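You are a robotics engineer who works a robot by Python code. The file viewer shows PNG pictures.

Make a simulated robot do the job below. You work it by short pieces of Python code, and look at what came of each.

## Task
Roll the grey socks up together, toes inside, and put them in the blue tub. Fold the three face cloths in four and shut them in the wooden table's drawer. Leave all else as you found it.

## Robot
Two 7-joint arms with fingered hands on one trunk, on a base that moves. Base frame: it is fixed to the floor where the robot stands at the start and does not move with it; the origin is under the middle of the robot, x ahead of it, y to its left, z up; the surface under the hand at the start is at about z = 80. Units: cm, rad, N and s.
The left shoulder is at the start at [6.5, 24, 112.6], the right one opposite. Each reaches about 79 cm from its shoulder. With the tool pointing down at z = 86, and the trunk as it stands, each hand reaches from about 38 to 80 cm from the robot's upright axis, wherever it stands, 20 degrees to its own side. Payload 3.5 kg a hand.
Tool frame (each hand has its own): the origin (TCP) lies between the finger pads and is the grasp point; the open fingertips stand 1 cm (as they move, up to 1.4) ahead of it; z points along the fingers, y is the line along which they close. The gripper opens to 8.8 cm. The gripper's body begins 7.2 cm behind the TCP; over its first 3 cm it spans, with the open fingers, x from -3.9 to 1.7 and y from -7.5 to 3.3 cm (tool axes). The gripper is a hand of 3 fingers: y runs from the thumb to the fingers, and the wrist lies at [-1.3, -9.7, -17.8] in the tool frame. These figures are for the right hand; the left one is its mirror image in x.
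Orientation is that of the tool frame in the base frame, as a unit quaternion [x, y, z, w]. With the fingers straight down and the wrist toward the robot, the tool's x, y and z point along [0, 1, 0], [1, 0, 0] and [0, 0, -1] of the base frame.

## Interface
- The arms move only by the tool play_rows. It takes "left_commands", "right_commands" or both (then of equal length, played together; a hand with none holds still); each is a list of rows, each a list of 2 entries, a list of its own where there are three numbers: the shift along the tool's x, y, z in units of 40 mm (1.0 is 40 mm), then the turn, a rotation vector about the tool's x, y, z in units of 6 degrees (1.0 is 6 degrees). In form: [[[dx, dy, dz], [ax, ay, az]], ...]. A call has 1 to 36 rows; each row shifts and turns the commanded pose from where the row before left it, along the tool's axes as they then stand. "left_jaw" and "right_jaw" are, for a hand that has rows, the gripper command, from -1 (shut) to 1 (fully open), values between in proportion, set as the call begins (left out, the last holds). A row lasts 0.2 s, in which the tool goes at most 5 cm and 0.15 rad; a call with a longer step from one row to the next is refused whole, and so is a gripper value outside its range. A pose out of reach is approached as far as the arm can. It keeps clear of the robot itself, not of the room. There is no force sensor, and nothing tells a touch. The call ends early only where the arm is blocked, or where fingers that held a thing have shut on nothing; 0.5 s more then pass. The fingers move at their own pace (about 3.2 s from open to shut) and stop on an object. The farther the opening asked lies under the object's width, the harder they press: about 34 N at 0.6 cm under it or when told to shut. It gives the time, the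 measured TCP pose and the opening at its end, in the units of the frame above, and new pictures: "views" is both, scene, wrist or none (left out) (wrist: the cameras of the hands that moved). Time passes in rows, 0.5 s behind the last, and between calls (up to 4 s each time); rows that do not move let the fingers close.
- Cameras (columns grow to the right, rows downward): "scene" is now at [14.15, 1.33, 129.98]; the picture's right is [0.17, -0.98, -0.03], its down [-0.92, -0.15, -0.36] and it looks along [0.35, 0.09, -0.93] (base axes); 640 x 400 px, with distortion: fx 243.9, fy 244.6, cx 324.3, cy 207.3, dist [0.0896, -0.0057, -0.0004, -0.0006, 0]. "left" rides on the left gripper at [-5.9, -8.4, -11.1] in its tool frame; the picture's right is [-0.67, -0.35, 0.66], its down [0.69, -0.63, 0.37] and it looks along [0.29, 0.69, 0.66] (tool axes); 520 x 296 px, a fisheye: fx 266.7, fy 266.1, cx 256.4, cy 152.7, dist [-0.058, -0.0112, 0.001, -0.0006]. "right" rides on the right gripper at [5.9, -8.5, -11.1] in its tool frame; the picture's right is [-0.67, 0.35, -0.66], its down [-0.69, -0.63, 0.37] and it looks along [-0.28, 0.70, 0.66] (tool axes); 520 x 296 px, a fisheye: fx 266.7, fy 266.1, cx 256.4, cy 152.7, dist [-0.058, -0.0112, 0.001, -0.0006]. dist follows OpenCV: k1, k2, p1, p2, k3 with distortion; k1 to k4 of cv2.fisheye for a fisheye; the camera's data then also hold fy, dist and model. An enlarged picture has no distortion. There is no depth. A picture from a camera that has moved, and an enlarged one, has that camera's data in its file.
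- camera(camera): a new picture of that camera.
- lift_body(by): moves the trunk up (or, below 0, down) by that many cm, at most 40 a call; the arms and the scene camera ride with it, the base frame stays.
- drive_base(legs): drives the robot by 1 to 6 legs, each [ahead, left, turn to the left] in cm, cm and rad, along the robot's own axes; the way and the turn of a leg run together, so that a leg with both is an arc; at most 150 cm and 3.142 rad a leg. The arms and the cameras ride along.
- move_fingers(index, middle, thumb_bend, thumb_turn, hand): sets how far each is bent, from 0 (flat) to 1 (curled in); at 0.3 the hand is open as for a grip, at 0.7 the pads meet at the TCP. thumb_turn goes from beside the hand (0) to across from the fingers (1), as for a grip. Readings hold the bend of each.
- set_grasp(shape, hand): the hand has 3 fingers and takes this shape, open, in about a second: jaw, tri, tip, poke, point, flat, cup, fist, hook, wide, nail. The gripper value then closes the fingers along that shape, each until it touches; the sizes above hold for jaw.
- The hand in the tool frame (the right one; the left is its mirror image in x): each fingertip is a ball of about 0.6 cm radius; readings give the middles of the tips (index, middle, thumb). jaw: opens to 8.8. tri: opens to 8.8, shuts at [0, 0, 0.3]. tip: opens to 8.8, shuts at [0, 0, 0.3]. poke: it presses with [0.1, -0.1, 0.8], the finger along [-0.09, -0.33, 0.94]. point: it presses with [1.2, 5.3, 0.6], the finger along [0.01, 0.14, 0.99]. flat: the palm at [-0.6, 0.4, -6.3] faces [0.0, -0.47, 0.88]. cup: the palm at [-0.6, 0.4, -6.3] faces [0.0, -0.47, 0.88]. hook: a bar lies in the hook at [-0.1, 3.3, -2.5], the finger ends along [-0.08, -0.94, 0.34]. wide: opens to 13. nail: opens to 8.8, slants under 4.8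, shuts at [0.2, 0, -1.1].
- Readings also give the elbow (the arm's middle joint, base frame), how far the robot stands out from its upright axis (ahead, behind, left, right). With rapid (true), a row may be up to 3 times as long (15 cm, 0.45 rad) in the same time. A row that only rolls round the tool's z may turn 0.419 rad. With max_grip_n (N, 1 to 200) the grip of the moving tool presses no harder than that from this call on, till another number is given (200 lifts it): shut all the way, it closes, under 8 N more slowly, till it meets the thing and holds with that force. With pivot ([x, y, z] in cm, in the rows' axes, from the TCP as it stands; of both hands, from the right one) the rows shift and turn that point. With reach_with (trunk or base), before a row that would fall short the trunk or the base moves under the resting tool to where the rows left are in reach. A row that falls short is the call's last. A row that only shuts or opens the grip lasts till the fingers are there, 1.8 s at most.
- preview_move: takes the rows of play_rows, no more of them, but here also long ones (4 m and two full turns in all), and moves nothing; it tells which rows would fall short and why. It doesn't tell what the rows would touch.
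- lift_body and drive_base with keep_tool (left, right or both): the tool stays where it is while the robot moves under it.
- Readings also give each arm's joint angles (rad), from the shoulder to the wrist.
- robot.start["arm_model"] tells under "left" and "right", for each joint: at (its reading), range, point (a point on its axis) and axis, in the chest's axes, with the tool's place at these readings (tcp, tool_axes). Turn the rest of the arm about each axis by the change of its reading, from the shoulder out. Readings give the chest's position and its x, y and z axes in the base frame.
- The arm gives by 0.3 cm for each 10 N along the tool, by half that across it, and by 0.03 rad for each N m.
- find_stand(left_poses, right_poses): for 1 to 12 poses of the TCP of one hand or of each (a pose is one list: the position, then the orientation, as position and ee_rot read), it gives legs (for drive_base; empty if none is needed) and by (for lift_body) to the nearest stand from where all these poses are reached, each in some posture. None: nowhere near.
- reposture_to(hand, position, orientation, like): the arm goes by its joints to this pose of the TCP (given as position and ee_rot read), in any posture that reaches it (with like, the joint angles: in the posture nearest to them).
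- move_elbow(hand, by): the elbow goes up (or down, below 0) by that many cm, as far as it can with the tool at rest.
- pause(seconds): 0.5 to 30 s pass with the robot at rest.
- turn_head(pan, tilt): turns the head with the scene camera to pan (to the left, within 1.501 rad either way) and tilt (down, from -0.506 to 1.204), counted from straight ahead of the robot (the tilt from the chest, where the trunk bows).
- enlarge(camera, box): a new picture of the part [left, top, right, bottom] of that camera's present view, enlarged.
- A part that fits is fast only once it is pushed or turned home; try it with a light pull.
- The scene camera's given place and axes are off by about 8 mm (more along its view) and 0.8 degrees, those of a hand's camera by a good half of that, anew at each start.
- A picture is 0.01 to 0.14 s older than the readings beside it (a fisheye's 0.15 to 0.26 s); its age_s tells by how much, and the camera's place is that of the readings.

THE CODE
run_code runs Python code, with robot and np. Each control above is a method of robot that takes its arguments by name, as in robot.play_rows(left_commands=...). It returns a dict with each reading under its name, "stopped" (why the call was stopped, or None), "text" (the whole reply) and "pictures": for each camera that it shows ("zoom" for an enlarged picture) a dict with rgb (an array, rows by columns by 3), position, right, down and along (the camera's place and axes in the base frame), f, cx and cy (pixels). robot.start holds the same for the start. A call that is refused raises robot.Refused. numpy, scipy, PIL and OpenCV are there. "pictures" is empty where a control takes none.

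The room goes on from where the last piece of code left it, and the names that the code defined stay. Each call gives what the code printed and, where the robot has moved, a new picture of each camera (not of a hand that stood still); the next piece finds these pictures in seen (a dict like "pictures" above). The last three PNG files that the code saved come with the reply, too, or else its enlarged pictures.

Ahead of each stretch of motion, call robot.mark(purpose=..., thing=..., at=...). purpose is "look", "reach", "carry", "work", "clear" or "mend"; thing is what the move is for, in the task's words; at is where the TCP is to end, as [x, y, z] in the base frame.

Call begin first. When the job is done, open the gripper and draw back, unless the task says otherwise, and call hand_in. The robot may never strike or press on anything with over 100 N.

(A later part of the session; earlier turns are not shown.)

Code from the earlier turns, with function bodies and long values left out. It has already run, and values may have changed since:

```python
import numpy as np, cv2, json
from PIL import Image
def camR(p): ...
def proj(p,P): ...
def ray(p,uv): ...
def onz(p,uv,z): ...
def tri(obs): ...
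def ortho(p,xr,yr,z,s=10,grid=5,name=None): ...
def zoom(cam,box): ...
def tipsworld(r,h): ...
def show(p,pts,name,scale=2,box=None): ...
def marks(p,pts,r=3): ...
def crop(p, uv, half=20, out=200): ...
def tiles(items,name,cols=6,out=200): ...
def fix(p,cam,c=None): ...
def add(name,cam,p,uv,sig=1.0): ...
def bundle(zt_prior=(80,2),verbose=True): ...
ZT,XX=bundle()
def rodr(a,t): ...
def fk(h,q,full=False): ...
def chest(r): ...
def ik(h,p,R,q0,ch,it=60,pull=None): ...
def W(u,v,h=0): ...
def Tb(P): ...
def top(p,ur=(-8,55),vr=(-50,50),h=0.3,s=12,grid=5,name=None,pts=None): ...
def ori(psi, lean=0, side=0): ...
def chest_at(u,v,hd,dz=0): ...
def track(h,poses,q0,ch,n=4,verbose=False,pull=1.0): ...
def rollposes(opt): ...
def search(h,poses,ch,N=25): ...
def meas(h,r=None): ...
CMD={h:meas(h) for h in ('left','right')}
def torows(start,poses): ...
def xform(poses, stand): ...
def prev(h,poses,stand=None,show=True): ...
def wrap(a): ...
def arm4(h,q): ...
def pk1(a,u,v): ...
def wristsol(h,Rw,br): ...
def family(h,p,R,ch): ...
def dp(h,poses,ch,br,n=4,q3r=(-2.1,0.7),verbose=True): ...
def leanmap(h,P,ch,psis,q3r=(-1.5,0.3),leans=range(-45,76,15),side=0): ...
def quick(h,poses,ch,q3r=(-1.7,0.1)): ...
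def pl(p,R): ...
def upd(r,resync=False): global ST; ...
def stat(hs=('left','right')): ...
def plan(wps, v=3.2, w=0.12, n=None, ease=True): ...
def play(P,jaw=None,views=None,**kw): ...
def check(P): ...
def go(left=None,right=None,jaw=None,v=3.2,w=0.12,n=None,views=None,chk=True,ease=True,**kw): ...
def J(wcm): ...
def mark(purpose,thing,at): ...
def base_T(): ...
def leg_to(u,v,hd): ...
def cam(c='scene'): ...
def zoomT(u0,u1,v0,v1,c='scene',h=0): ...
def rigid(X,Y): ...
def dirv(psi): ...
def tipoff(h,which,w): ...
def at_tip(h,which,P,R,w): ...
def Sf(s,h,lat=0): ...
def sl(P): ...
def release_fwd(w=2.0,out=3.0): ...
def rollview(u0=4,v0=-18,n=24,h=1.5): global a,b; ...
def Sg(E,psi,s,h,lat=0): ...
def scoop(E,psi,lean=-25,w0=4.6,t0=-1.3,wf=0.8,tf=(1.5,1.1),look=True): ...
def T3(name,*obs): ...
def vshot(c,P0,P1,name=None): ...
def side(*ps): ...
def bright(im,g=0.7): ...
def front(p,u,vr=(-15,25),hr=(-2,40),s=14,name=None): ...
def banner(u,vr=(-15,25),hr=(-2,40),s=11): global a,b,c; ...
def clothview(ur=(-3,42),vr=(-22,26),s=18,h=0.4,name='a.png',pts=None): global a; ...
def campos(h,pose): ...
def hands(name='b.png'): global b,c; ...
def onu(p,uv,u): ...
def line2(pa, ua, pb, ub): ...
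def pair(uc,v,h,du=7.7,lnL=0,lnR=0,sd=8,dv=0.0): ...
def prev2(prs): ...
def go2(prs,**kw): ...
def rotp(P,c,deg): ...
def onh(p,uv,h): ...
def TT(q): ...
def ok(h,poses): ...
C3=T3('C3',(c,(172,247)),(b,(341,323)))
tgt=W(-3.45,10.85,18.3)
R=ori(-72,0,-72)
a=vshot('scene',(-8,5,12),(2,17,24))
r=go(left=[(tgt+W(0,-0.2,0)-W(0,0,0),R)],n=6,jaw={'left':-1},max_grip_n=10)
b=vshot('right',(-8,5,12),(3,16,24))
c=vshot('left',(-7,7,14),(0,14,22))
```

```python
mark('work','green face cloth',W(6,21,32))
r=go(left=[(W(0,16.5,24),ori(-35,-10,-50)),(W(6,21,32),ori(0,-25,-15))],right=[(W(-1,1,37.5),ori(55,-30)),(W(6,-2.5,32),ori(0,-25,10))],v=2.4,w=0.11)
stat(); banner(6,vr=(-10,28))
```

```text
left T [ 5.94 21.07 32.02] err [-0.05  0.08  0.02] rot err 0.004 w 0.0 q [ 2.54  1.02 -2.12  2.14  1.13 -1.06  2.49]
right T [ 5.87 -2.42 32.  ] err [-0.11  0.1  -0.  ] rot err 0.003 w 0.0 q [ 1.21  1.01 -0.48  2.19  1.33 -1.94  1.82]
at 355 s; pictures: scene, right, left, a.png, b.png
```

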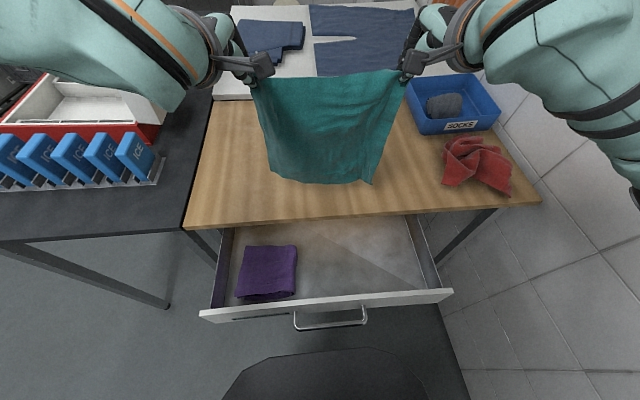

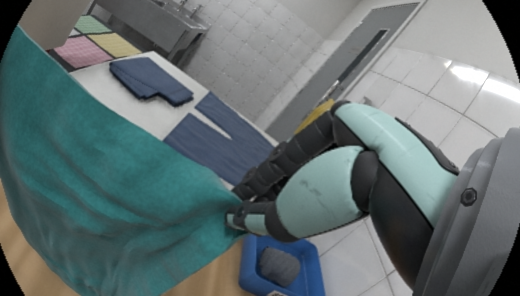

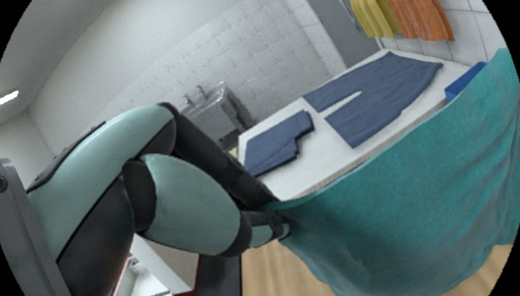

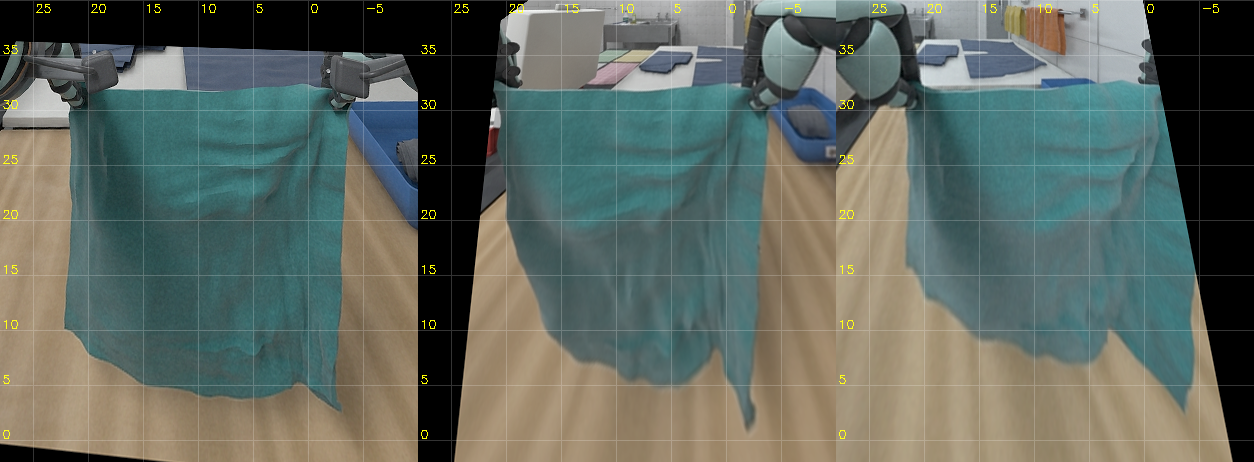

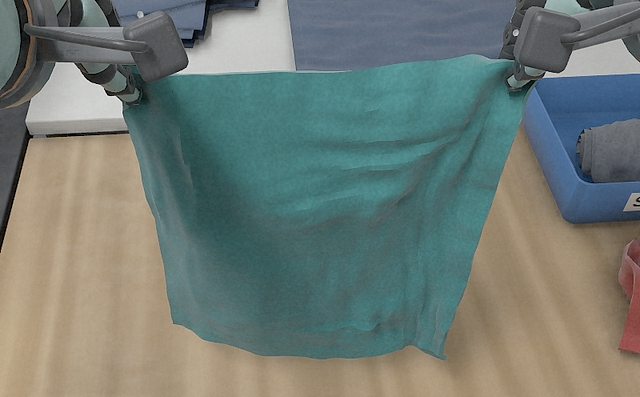

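```python
b=vshot('right',(0,-6,2),(16,24,14)); c=vshot('left',(0,-6,2),(16,24,14))
Image.fromarray(bright(b['rgb'])).save('b.png');Image.fromarray(bright(c['rgb'])).save('c.png')
a2=vshot('scene',(3,-6,29),(10,25,34)); Image.fromarray(bright(a2['rgb'])).save('a.png')
```

```text
at 357 s; pictures: b.png, c.png, a.png
```

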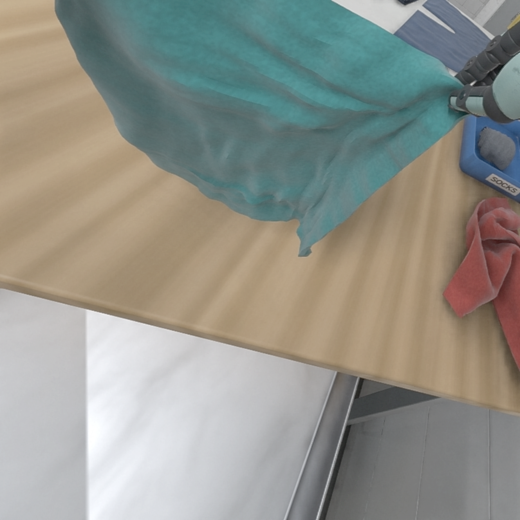

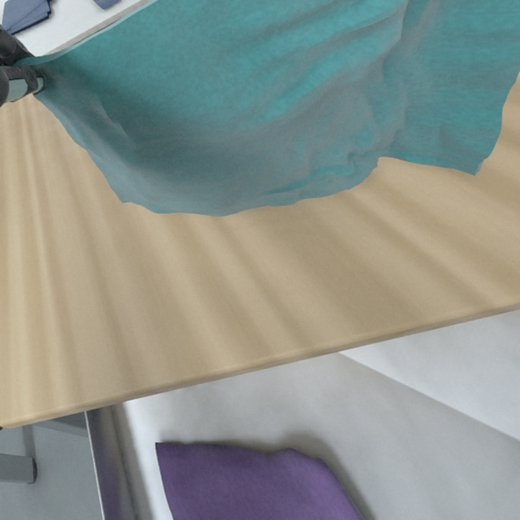

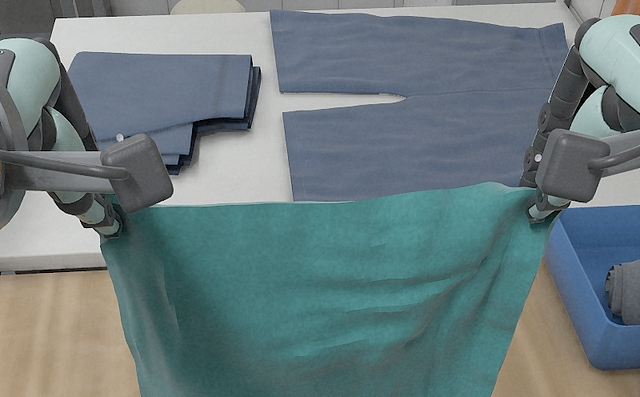

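```python
T3('BL',(a,(174,322)),(c,(122,202)))
T3('BR',(a,(445,358)),(c,(476,175)),(b,(305,256)))
T3('notch',(a,(412,346)),(c,(380,157)),(b,(297,220)))
for uv in [(220,342),(280,357),(350,357)]:
    pts=[W(*np.ravel(onh(a,uv,h))) for h in np.arange(3,9,1.0)]
    print(uv,[np.ravel(onh(a,uv,h)).round(1) for h in (4,5,6,7)], proj(c,pts).round(0).tolist())
```

```text
BL [11.1 23.4  4.6] [0.11, 0.11]
BR [ 5.  -2.3  4.6] [0.23, 0.16, 0.32]
notch [7.9 0.2 3.3] [0.39, 0.3, 0.4]
(220, 342) [array([ 8.8, 18.9,  4. ]), array([ 7.9, 18.7,  5. ]), array([ 7.1, 18.6,  6. ]), array([ 6.3, 18.5,  7. ])] [[170.0, 210.0], [174.0, 214.0], [177.0, 219.0], [181.0, 225.0], [185.0, 231.0], [190.0, 237.0]]
(280, 357) [array([ 6.5, 13.1,  4. ]), array([ 5.7, 13.1,  5. ]), array([ 4.9, 13.1,  6. ]), array([ 4.1, 13.1,  7. ])] [[242.0, 217.0], [247.0, 222.0], [254.0, 228.0], [260.0, 235.0], [268.0, 242.0], [277.0, 250.0]]
(350, 357) [array([6. , 6.5, 4. ]), array([5.2, 6.6, 5. ]), array([4.4, 6.7, 6. ]), array([3.6, 6.8, 7. ])] [[322.0, 199.0], [331.0, 204.0], [340.0, 210.0], [351.0, 217.0], [362.0, 224.0], [375.0, 232.0]]
at 357 s; pictures: none, as the robot has not moved
```

```python
def both(u,h,ln=-25,vl=21.2,vr=-2.7,sl=-10,sr=8,dh=0,du=0):
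    return (W(u+du/2,vl,h+dh/2),ori(0,ln,sl)),(W(u-du/2,vr,h-dh/2),ori(0,ln,sr))
path=[both(0.5,30.5),both(0.5,28.8),both(6,25.3),both(12,20.6),both(18,15.2),both(23,10.3,sl=-5,sr=5)]
mark('work','green face cloth',W(23,21.2,10.3))
r=go2(path,v=1.7,w=0.1)
stat(); clothview(ur=(-4,28),vr=(-10,28),s=22)
```

```text
left T [23.05 21.23 10.28] err [ 0.06  0.02 -0.02] rot err 0.006 w 0.0 q [ 1.88  0.57 -2.09  1.31  0.72 -0.82  2.35]
right T [22.91 -2.62 10.37] err [-0.07  0.09  0.07] rot err 0.006 w 0.0 q [ 1.08  0.69 -0.77  1.41  0.56 -1.06  1.33]
at 362 s; pictures: scene, right, left, a.png
```

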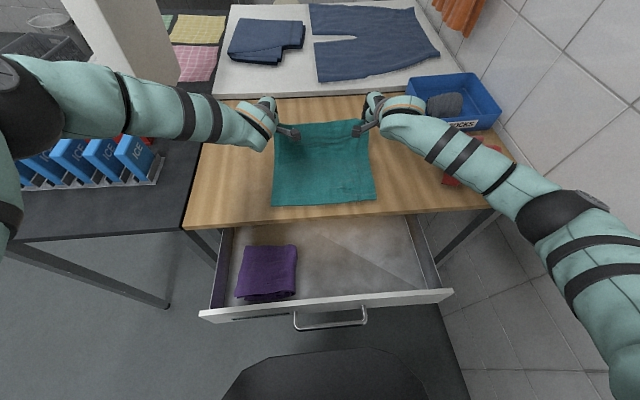

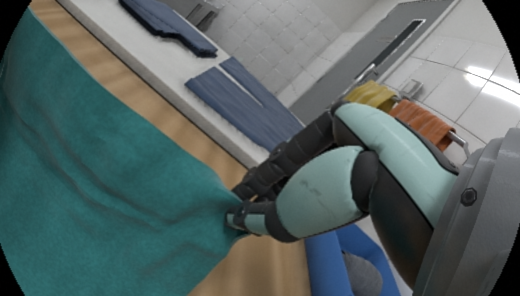

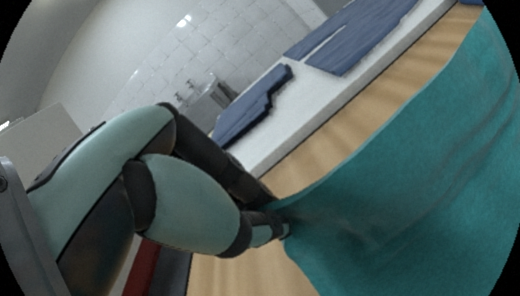

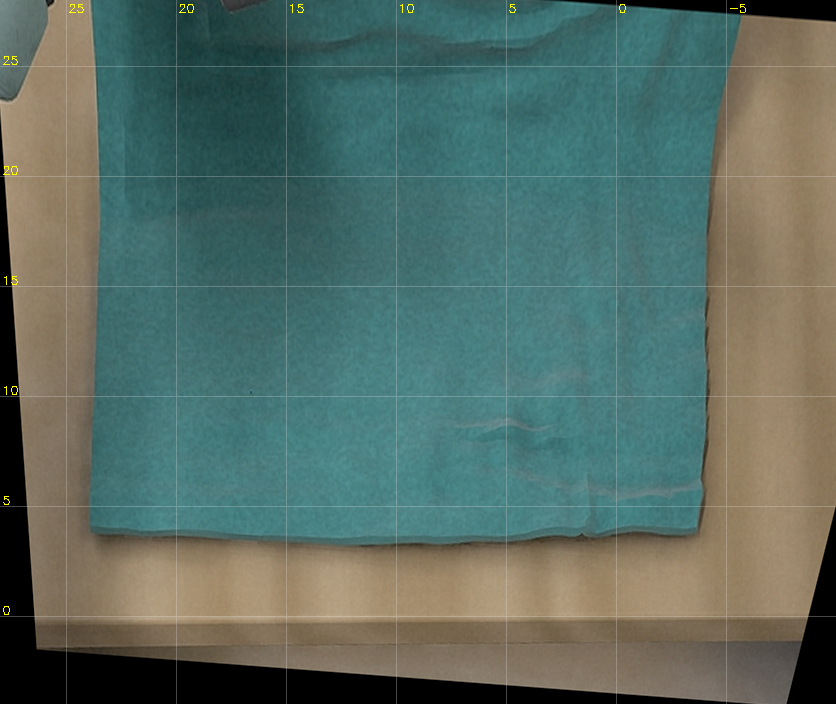

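```python
kw=dict(vl=21.9,vr=-2.0,sl=-3,sr=3)
path=[both(18,10.9,-27,vl=21.5,vr=-2.4,sl=-4,sr=4),both(12,9.2,-33,**kw),both(7.5,5.3,-40,**kw),both(5.3,2.4,-43,**kw)]
mark('work','green face cloth',path[-1][0][0])
r=go2(path,v=1.6,w=0.1)
stat(); clothview(ur=(-4,24),vr=(-10,28),s=22); hands()
```

```text
left T [ 5.44 21.9   2.3 ] err [ 0.14 -0.02 -0.1 ] rot err 0.004 w 0.0 q [ 1.21  0.7  -1.67  1.9   0.19 -1.85  2.62]
right T [ 5.3  -1.92  2.44] err [0.02 0.08 0.04] rot err 0.003 w 0.0 q [ 0.5   0.73 -0.86  1.99 -0.3  -1.24  1.84]
at 366 s; pictures: scene, right, left, a.png, b.png
```

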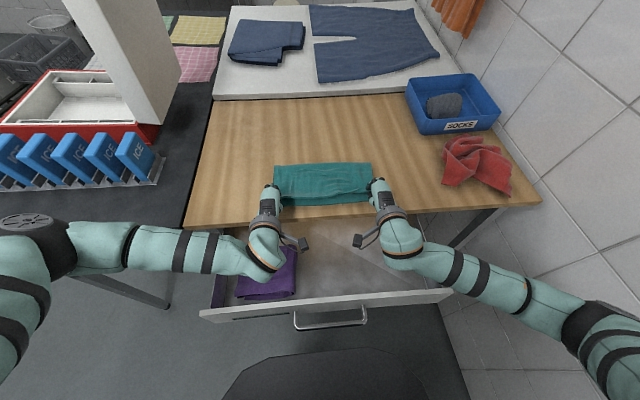

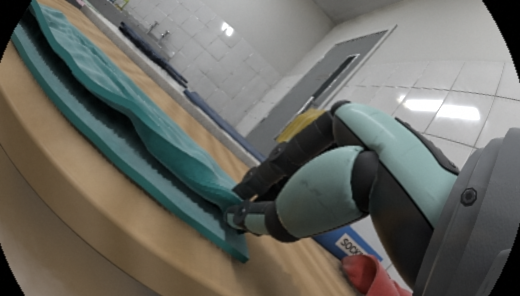

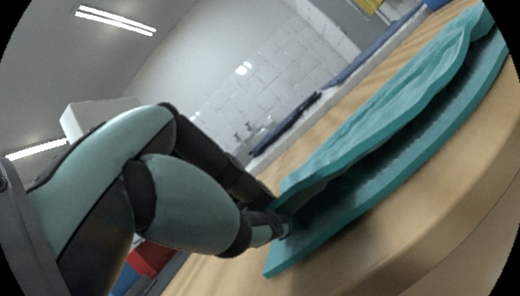

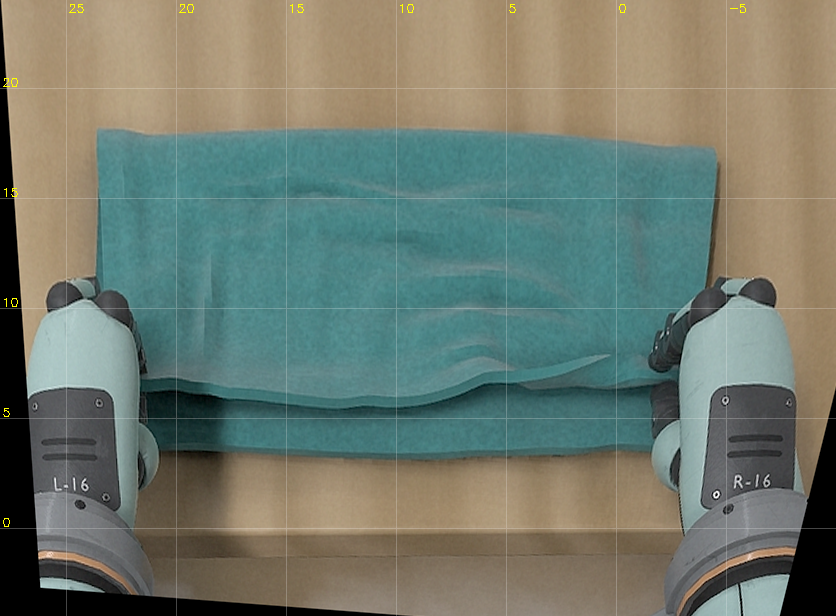

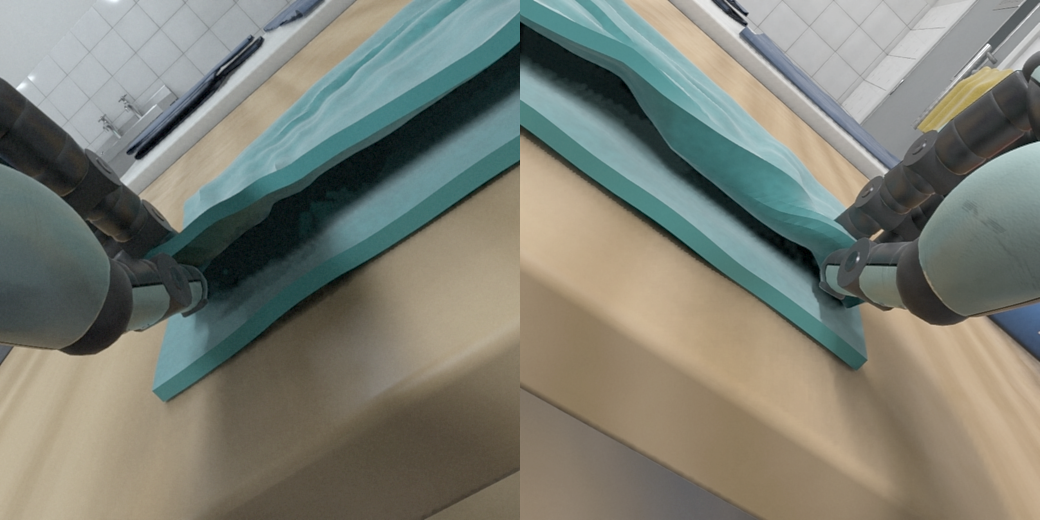

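```python
mark('clear','green face cloth',W(2,22,9))
r=go2([both(4.9,2.3,-44,**kw)],n=4,jaw={'left':J(1.8),'right':J(1.8)})
r=go2([both(2.6,2.6,-44,**kw),both(0.6,4.2,-40,**kw),(( W(1.5,22,10),ori(-25,-20,0)),(W(3,-3,10),ori(25,-20,0)))],v=[1.2,1.8,3],w=0.12)
stat(); clothview(ur=(-4,24),vr=(-10,28),s=22); hands()
```

```text
left T [ 1.55 22.01  9.94] err [ 0.05  0.   -0.06] rot err 0.005 w 1.87 q [ 1.64  1.06 -1.77  2.22  0.5  -1.09  2.05]
right T [ 2.98 -2.89 10.03] err [0.   0.12 0.03] rot err 0.006 w 1.83 q [ 0.85  1.2  -0.87  2.19  0.73 -0.98  1.26]
at 370 s; pictures: scene, right, left, a.png, b.png
```

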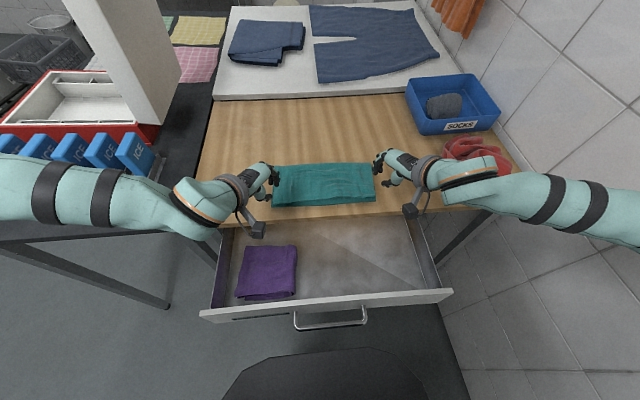

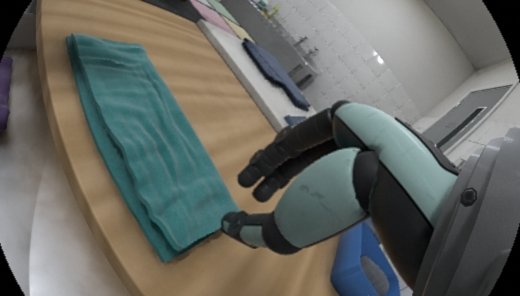

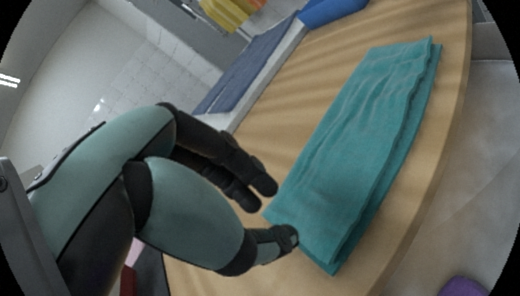

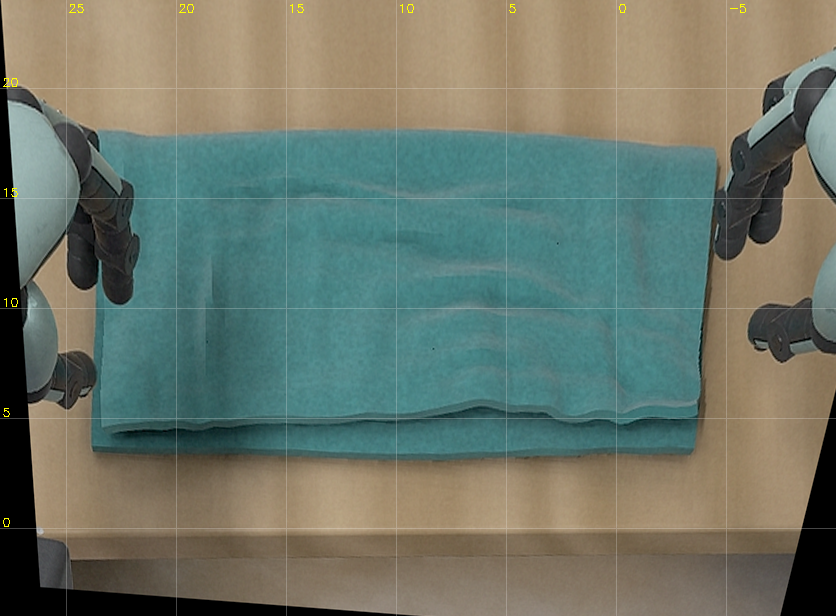

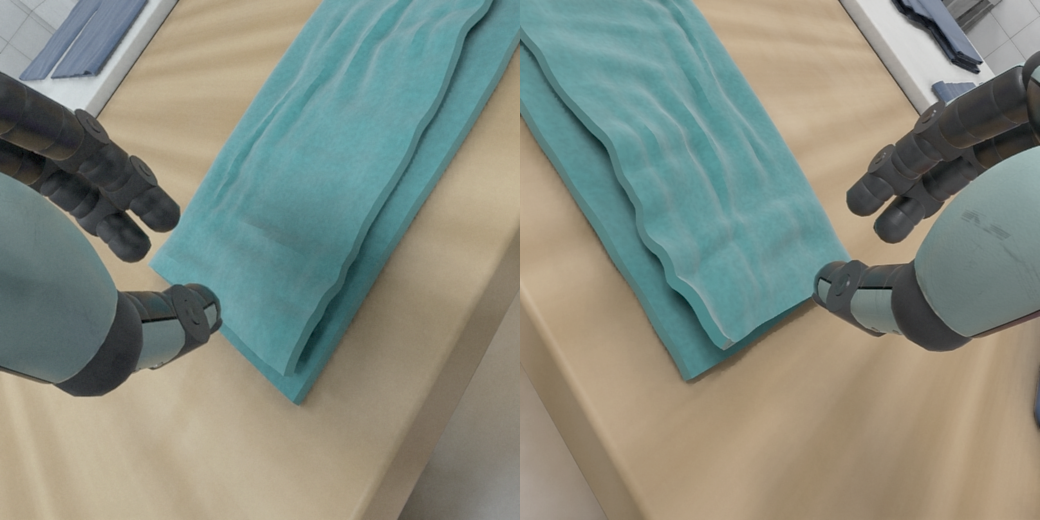

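```python
uc,vm=10.9,9.8
p0=((W(5,16,10),ori(-65,-8,2)),(W(12,3,10.5),ori(65,-8,-2)))
p1=pair(uc,vm,5,sd=4,dv=-0.3); p2=pair(uc,vm,1.6,sd=4,dv=-0.3); p3=pair(uc,vm,0.8,sd=4,dv=-0.3)
mark('reach','green face cloth',p3[0][0])
r=go2([p0,p1,p2,p3],v=[3,2.6,1.6,0.6],w=0.12,jaw={'left':J(4.2),'right':J(4.2)})
stat(); print(Tb(tipsworld(r,'left')).round(2),Tb(tipsworld(r,'right')).round(2)); hands()
```

```text
left T [7.11 9.92 1.21] err [ 0.06 -0.04  0.41] rot err 0.007 w 4.16 q [ 1.91  0.33 -2.31  1.12  0.07  0.58  1.34]
right T [14.83  9.85  1.29] err [0.11 0.18 0.49] rot err 0.007 w 4.09 q [ 1.4   0.35 -1.06  0.57  2.23 -1.3  -0.97]
[[ 6.6   7.29  0.94]
 [ 8.22  7.16  1.01]
 [ 7.18 12.72  1.09]] [[14.4  12.43  0.93]
 [15.72 12.47  1.13]
 [14.88  7.09  1.05]]
at 373 s; pictures: scene, right, left, b.png
```

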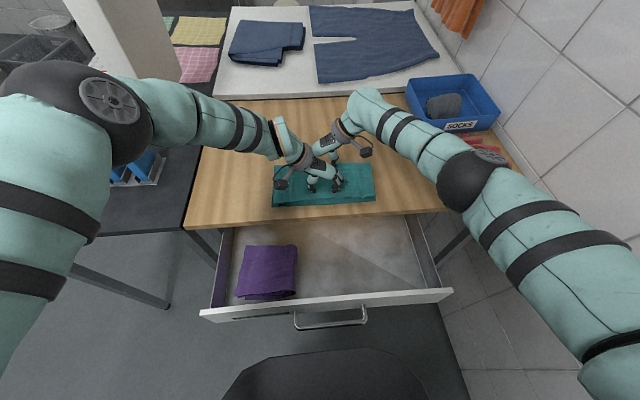

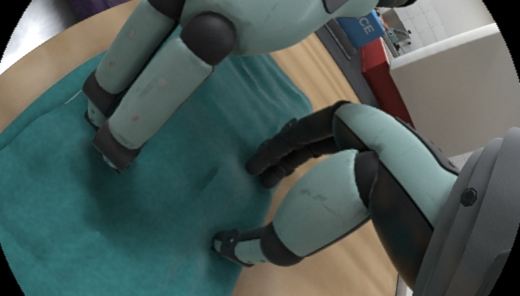

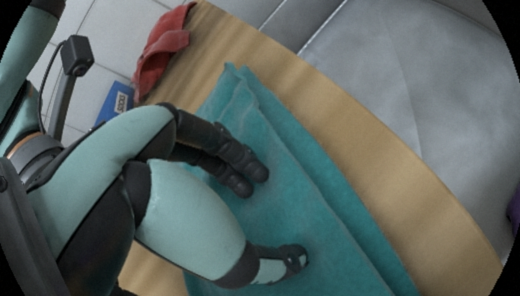

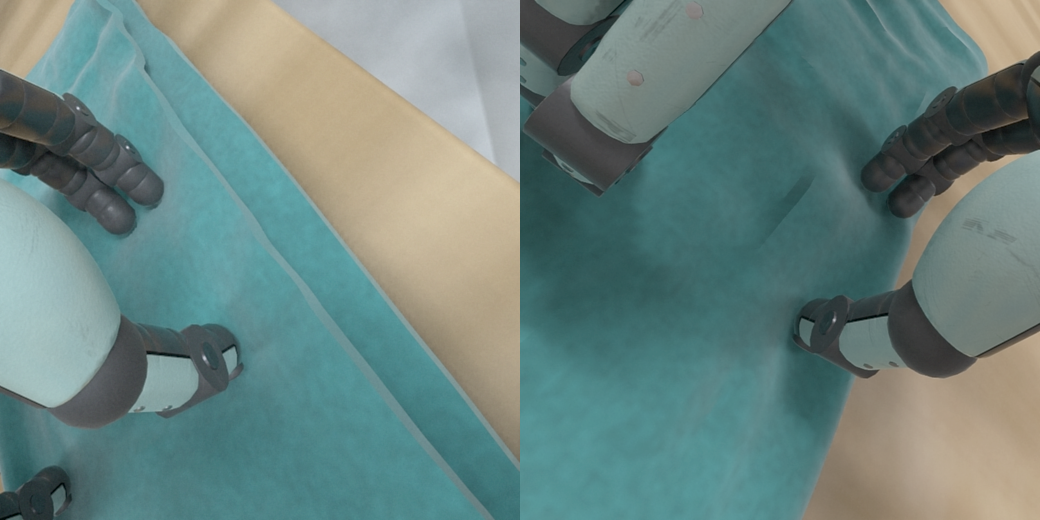

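```python
mark('work','green face cloth',W(7,9.8,15))
r=go2([p3],n=8,jaw={'left':-1,'right':-1},max_grip_n=15)
stat()
r=go2([pair(uc,vm,5,sd=4,dv=-0.3),pair(uc-1,vm,11,sd=4,dv=-0.2),pair(uc-3,vm+0.5,15.5,sd=4)],v=[1.2,2,2],w=0.1)
stat(); a=vshot('scene',(0,0,0),(18,20,18)); Image.fromarray(bright(a['rgb'])).save('a.png')
```

```text
left T [7.27 9.85 1.27] err [ 0.2  -0.14  0.47] rot err 0.007 w 0.31 q [ 1.91  0.33 -2.31  1.11  0.07  0.58  1.35]
right T [14.72  9.91  1.35] err [0.01 0.26 0.55] rot err 0.003 w 0.09 q [ 1.4   0.36 -1.06  0.59  2.23 -1.3  -0.96]
left T [ 4.12 10.3  15.51] err [ 0.07 -0.01  0.01] rot err 0.003 w 0.0 q [ 2.29  0.51 -2.34  1.46  0.08  0.62  1.48]
right T [11.78 10.39 15.55] err [0.04 0.08 0.05] rot err 0.002 w 0.09 q [ 1.54  0.64 -1.1   1.11  2.28 -1.38 -0.52]
at 380 s; pictures: scene, right, left, a.png
```

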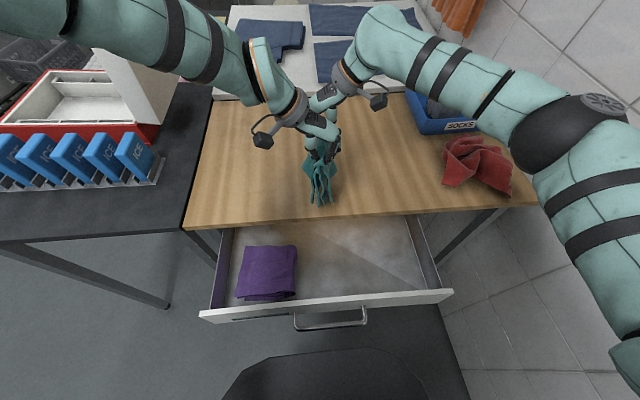

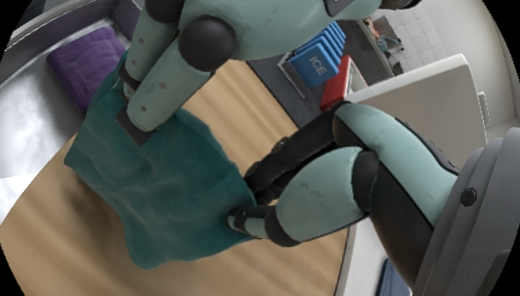

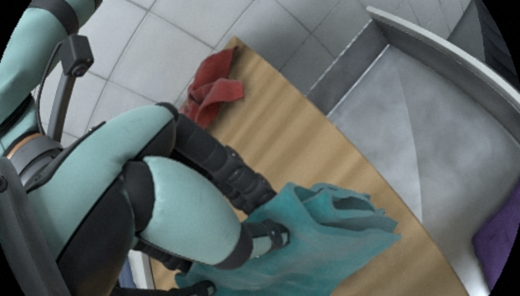

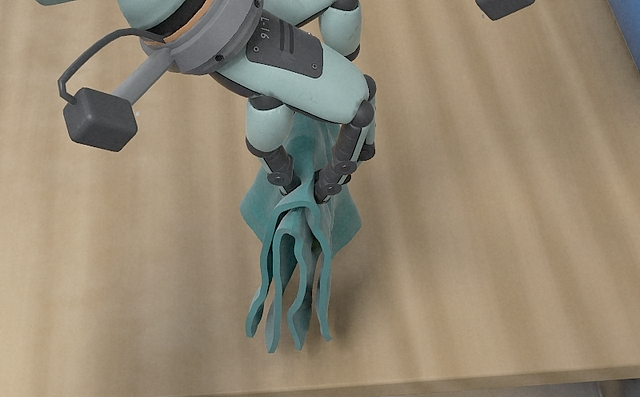

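```python
U=-8.8; s0=-16.6
path=[pair(0,11.5,15.5,sd=4),pair(U,13,12,sd=4),pair(U,31+s0-0.3,5,sd=4),pair(U,32.8+s0-0.6,2,sd=4),pair(U,30.2+s0,-0.2,sd=4),pair(U,26.3+s0,-3,lnL=10,lnR=-9,sd=4),pair(U,23+s0,-6,lnL=20,lnR=-16,sd=4),pair(U,20.6+s0,-9.0,lnL=28,lnR=-22,sd=4)]
P=plan({'left':[p[0] for p in path],'right':[p[1] for p in path]},2.0,0.1); print(check(P),len(P['left']))
mark('carry','green face cloth',path[-1][0][0])
r=go2(path,v=[2.4,2.4,2,1.6,1.5,1.5,1.5,1.3],w=0.1)
stat(); a=vshot('scene',(-19,-6,-11),(0,30,-4)); Image.fromarray(bright(a['rgb'])).save('a.png')
```

```text
True 24
left T [-12.52   3.93  -9.02] err [ 0.12 -0.09 -0.02] rot err 0.005 w 0.0 q [ 1.22  0.11 -1.42  1.41 -2.62  1.49  2.71]
right T [-4.92  4.1  -9.02] err [ 0.05  0.1  -0.02] rot err 0.004 w 0.09 q [ 0.68  0.82 -0.96  1.53  2.25 -0.84 -1.28]
at 390 s; pictures: scene, right, left, a.png
```

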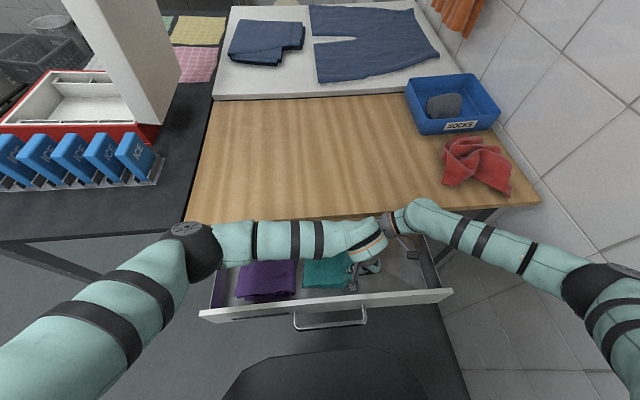

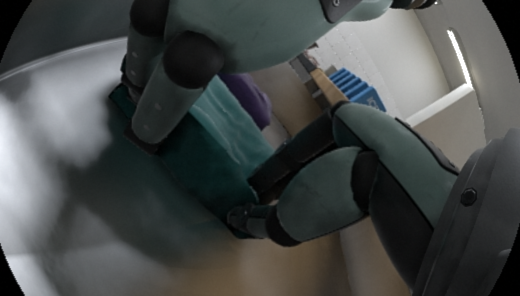

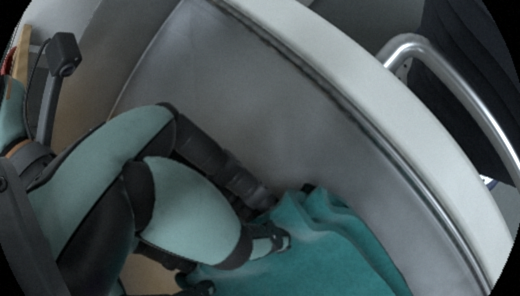

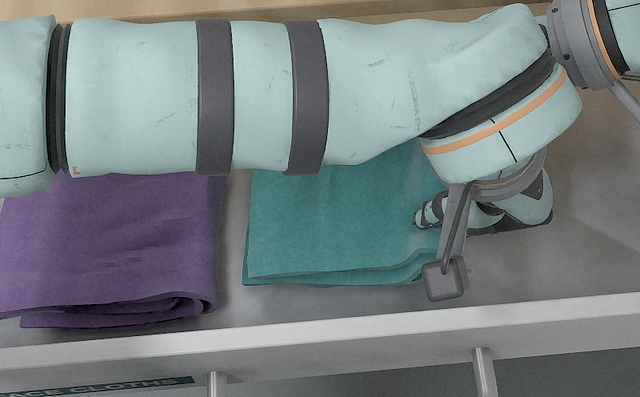

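```python
clothview(ur=(-3,30),vr=(-46,-16),s=26); ar=a
Image.fromarray(bright(a['rgb'])).save('b.png'); print(a['rgb'].shape)
```

```text
(397, 640, 3)
at 390 s; pictures: a.png, b.png
```

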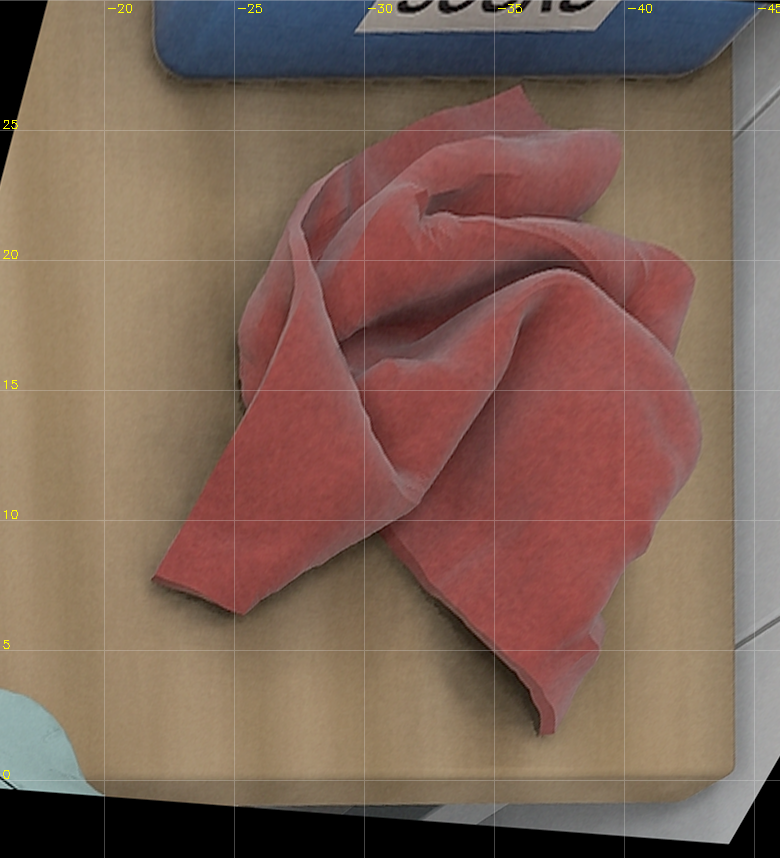

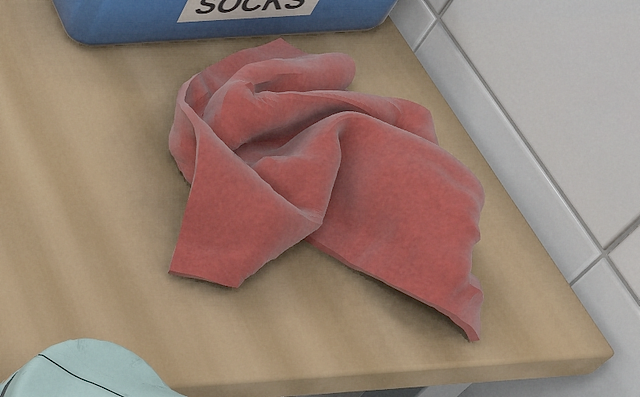

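```python
vE=4.0
rel=pair(U,vE-1.3,-8.8,lnL=28,lnR=-22,sd=4)
up1=pair(U,vE-3.8,-7.2,lnL=26,lnR=-22,sd=4); up2=pair(U,vE-5,-2,lnL=18,lnR=-18,sd=4)
L3=(W(-10,4,7),ori(-75,0,0)); R3=(W(-4,-7,7),ori(65,-15,0))
L4=(W(-6,12,13),ori(-50,-5,-20)); R4=(W(-4,-17,11),ori(15,-25,0))
L5=(W(-3,18,15),ori(-30,-5,-40)); R5=(W(-4,-27,9),ori(-30,-35,0))
path=[rel,up1,up2,(L3,R3),(L4,R4),(L5,R5)]
P=plan({'left':[p[0] for p in path],'right':[p[1] for p in path]},2.6,0.12); print(check(P),len(P['left']))
ch=chest(r)
for pose in [R4,R5,(W(2.5,-36,2.2),ori(-45,-45,0)),(W(2.5,-36,1.0),ori(-52,0,0))]:
    f=family('right',*pose,ch)
    print([(round(s[-1][0][2],1),round(s[-1][1],2),Tb(s[-1][2]).round(0).tolist()) for s in f[::3] if s and -1.6<s[-1][0][2]<0.4])
print(Tb(r['right_elbow']) if 'right_elbow' in r else [k for k in r])
```

```text
True 23
[(np.float64(-1.4), np.float64(0.12), [-36.0, -39.0, 39.0]), (np.float64(-0.8), np.float64(0.13), [-37.0, -40.0, 37.0]), (np.float64(-0.2), np.float64(0.16), [-40.0, -40.0, 31.0]), (np.float64(0.4), np.float64(0.15), [-41.0, -21.0, 4.0])]
[(np.float64(-1.4), np.float64(0.13), [-33.0, -39.0, 34.0]), (np.float64(-0.8), np.float64(0.14), [-36.0, -40.0, 30.0]), (np.float64(-0.2), np.float64(0.16), [-43.0, -37.0, 18.0]), (np.float64(0.4), np.float64(0.16), [-42.0, -10.0, 2.0])]
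[(np.float64(-1.4), np.float64(0.18), [-29.0, -37.0, 27.0]), (np.float64(-0.8), np.float64(0.53), [-34.0, -37.0, 21.0]), (np.float64(-0.2), np.float64(0.71), [-40.0, -31.0, 10.0]), (np.float64(0.4), np.float64(0.5), [-39.0, -14.0, 2.0])]
[(np.float64(-1.4), np.float64(0.83), [-28.0, -37.0, 33.0]), (np.float64(-0.8), np.float64(0.85), [-30.0, -38.0, 27.0]), (np.float64(-0.2), np.float64(0.86), [-33.0, -35.0, 17.0]), (np.float64(0.4), np.float64(0.82), [-30.0, -22.0, 7.0])]
[-25.76 -28.38  14.32]
at 390 s; pictures: scene
```

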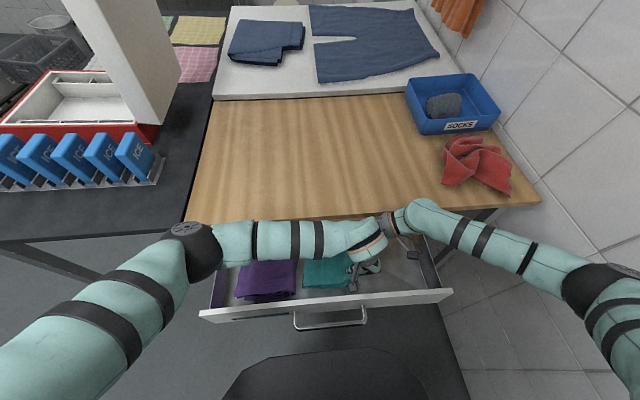

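```python
def elb(pose,h='right',lo=-1.3,hi=-0.1):
    f=family(h,*pose,ch)
    return [(round(float(s[-1][0][2]),1),round(float(s[-1][1]),2),round(float(Tb(s[-1][2])[1]),1),round(float(Tb(s[-1][2])[2]))) for s in f[::2] if s and lo<s[-1][0][2]<hi]
for nm,pose in [('up2',up2[1]),('R3',R3),('R3b',(W(2,-3,7),ori(60,-10,0))),('R4b',(W(7,-12,10),ori(15,-10,0))),('R4c',(W(5,-22,10),ori(-20,-15,0))),('R5b',(W(0,-31,8),ori(-42,-30,0))),('R5c',(W(-1,-31,7),ori(-42,-45,0)))]:
    print(nm,elb(pose))
# wall check
p=cam('scene'); Image.fromarray(bright(front(p,0,vr=(-55,-30),hr=(-10,10),s=20))).save('b.png') if False else None
```

```text
up2 [(-1.2, 0.4, -33.4, 24), (-0.8, 0.66, -32.6, 18), (-0.4, 0.8, -28.4, 11)]
R3 [(-1.2, 0.47, -37.7, 33), (-0.8, 0.48, -38.0, 28), (-0.4, 0.5, -36.6, 21)]
R3b [(-1.2, 0.63, -34.2, 30), (-0.8, 0.64, -33.9, 24), (-0.4, 0.65, -30.5, 16)]
R4b [(-1.2, 0.54, -35.8, 33), (-0.8, 0.55, -35.8, 27), (-0.4, 0.57, -33.4, 19)]
R4c [(-1.2, 0.42, -37.4, 34), (-0.8, 0.43, -37.8, 29), (-0.4, 0.45, -36.3, 21)]
R5b [(-1.2, 0.34, -38.7, 32), (-0.8, 0.36, -39.0, 28), (-0.4, 0.37, -37.9, 21)]
R5c [(-1.2, 0.23, -38.3, 28), (-0.8, 0.38, -38.3, 23), (-0.4, 0.4, -35.7, 16)]
at 390 s; pictures: none, as the robot has not moved
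```

```python
mark('clear','green face cloth',up2[1][0])
r=go2([rel],n=5,jaw={'left':J(2.8),'right':J(2.8)})
L3=(W(-9,4,7),ori(-75,0,0)); R3=(W(0,-3,7),ori(62,-12,0))
L4=(W(-3,14,13),ori(-45,-5,-25)); R4=(W(5,-16,10),ori(5,-15,0))
r=go2([up1,up2,(L3,R3),(L4,R4)],v=[1.3,2,3,3.2],w=0.12)
stat(); print(Tb(r['right_elbow']))
a=vshot('scene',(-19,-6,-11),(0,36,-4)); Image.fromarray(bright(a['rgb'])).save('a.png')
b=vshot('right',(0,-42,0),(14,-20,3)); Image.fromarray(bright(b['rgb'])).save('b.png')
```

```text
left T [-2.97 14.07 12.98] err [ 0.04  0.07 -0.02] rot err 0.004 w 2.88 q [ 0.81  0.44 -0.41  1.96 -2.62  1.7   3.01]
right T [  4.95 -15.9    9.9 ] err [-0.04  0.11 -0.1 ] rot err 0.006 w 2.86 q [ 0.82  1.44 -0.86  2.1   0.84 -0.98  1.43]
[-29.65 -37.85  30.32]
at 397 s; pictures: scene, right, left, a.png, b.png
```

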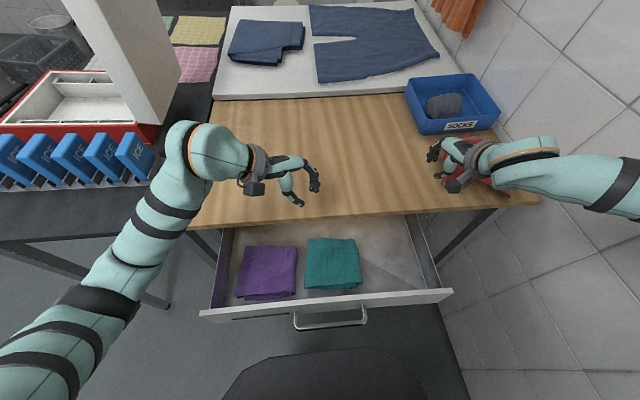

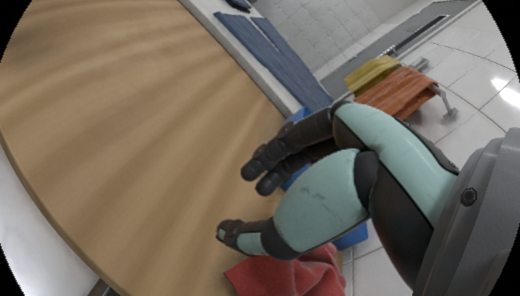

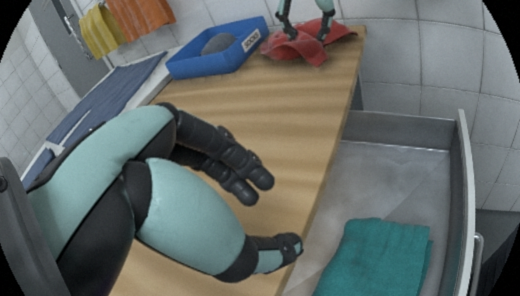

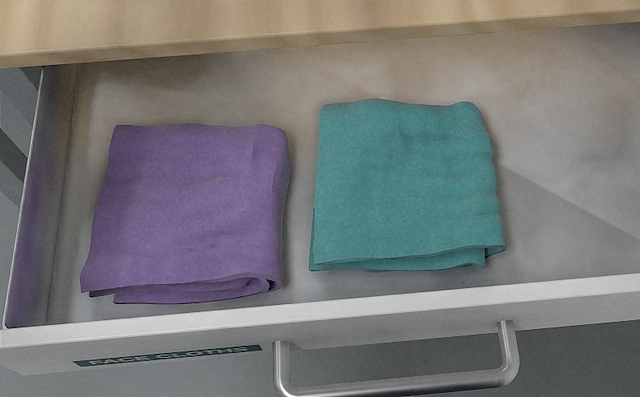

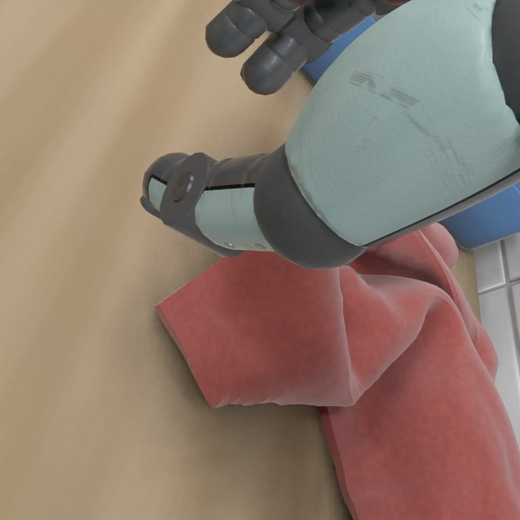

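```python
c=vshot('left',(-2,-42,-1),(22,-20,6)); Image.fromarray(bright(c['rgb'])).save('c.png')
A=T3('A',(ar,(168,272)),(b,(155,309))); A2=T3('A2',(ar,(238,288)),(b,(212,406))); T3('f',(ar,(321,232)),(b,(355,403))); T3('ridge',(ar,(347,113)),(b,(442,291)))
```

```text
A [  9.4 -23.5  -2.1] [0.2, 0.2]
A2 [  4.6 -23.7   2.6] [0.05, 0.05]
f [  8.  -29.6   3. ] [0.07, 0.07]
ridge [ 16.1 -34.3   3.7] [0.12, 0.12]
at 397 s; pictures: c.png
```

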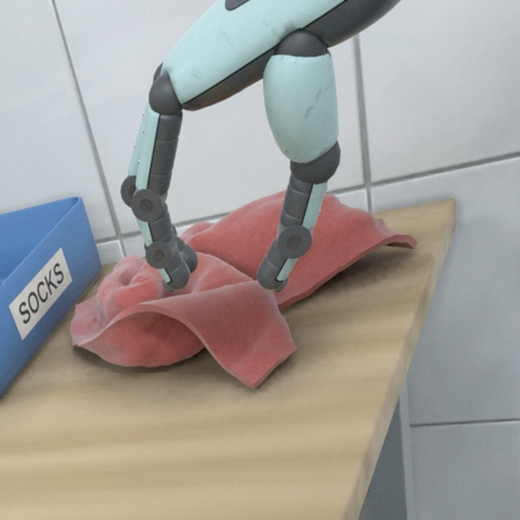

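```python
A=T3('A',(ar,(168,273)),(b,(155,309)),(c,(255,388))); A2=T3('A2',(ar,(238,288)),(b,(212,406)),(c,(296,349)))
Dc=T3('D',(ar,(474,342)),(c,(414,248))); D1=T3('D1',(ar,(462,324)),(c,(385,243))); 
c2=vshot('left',(-1,-40,-0.5),(9,-30,4)); a2=cam('scene')
im=bright(c2['rgb']).copy()
for uv,col in [((474,342),(255,0,0)),((462,324),(255,255,0)),((430,305),(255,0,255)),((385,280),(0,0,255)),((482,290),(0,255,0)),((478,238),(0,255,255))]:
    hs=np.arange(0,4.1,0.5); q=proj(c2,[W(*np.ravel(onh(ar,uv,h))) for h in hs])
    for h,p_ in zip(hs,q):
        cv2.circle(im,(int(p_[0]),int(p_[1])),2,col,-1)
        if h%1==0: cv2.putText(im,str(int(h)),(int(p_[0])+3,int(p_[1])),0,0.35,col,1)
    print(uv,[np.ravel(onh(ar,uv,h)).round(1).tolist() for h in (0,1,2,3)])
Image.fromarray(cv2.resize(im,None,fx=1.6,fy=1.6)).save('c.png')
```

```text
A [  8.1 -22.4  -0.4] [0.17, 0.19, 0.02]
A2 [  6.5 -25.7  -0. ] [0.1, 0.15, 0.05]
D [  2.2 -37.7  -0.4] [0.03, 0.03]
D1 [  3.6 -37.4   0.1] [0.41, 0.41]
(474, 342) [[1.9, -37.3, 0.0], [1.3, -36.4, 1.0], [0.6, -35.4, 2.0], [-0.0, -34.5, 3.0]]
(462, 324) [[3.2, -37.2, 0.0], [2.5, -36.3, 1.0], [1.8, -35.3, 2.0], [1.2, -34.4, 3.0]]
(430, 305) [[4.6, -36.1, 0.0], [3.9, -35.1, 1.0], [3.2, -34.2, 2.0], [2.5, -33.3, 3.0]]
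(385, 280) [[6.5, -34.3, 0.0], [5.8, -33.4, 1.0], [5.1, -32.5, 2.0], [4.3, -31.6, 3.0]]
(482, 290) [[5.4, -39.5, 0.0], [4.7, -38.5, 1.0], [4.0, -37.5, 2.0], [3.3, -36.5, 3.0]]
(478, 238) [[9.2, -41.1, 0.0], [8.4, -40.1, 1.0], [7.6, -39.1, 2.0], [6.8, -38.1, 3.0]]
at 397 s; pictures: c.png
```

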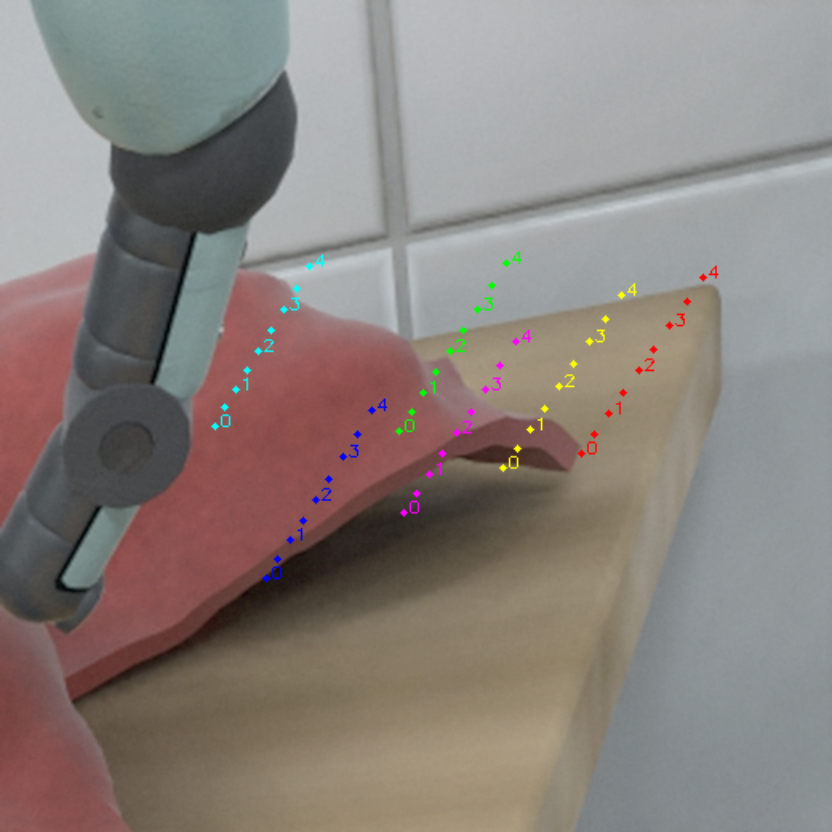

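```python
p=cam('scene'); z=fix(zoom('scene',[400,200,640,400]),'scene'); Image.fromarray(bright(z['rgb'])).save('a.png')
for uv in [(441,306),(452,340),(470,398)]: print(np.ravel(onh(p,uv,-ZT)).round(1))
print([ (k,r[k]) for k in r if 'out' in k or 'stand' in k])
Rg=ori(-45,-48,0); G=W(3.8,-36.3,2.15); hd=W(0.707,-0.707,0)-W(0,0,0)
for nm,pose in [('now',CMD['right']),('m',(W(3,-25,7.5),ori(-22,-33,0))),('pre',(G-4.5*hd+[0,0,0.8],Rg)),('G',(G,Rg))]: print(nm,elb(pose,hi=0.3))
```

```text
[ -8.  -48.2 -80.2]
[-22.6 -47.8 -80.2]
[-42.7 -46.8 -80.2]
[("left joints allow a turn about the tool's z of", [6.283, 0.0]), ("right joints allow a turn about the tool's z of", [1.222, -0.349]), ('stands out', [58.0, 26.0, 39.0, 58.0])]
now [(-1.2, 0.41, -37.5, 34), (-0.8, 0.42, -37.9, 29), (-0.4, 0.44, -36.5, 22), (-0.0, 0.45, -28.3, 10)]
m [(-1.2, 0.35, -38.5, 31), (-0.8, 0.36, -38.7, 26), (-0.4, 0.38, -37.0, 19), (-0.0, 0.39, -27.9, 8)]
pre [(-1.2, 0.2, -37.1, 24), (-0.8, 0.49, -36.6, 19), (-0.4, 0.61, -33.2, 13), (-0.0, 0.61, -23.3, 5)]
G [(-1.2, 0.28, -36.8, 24), (-0.8, 0.53, -36.3, 19), (-0.4, 0.78, -33.3, 13), (-0.0, 0.78, -25.3, 6)]
at 397 s; pictures: a.png
```

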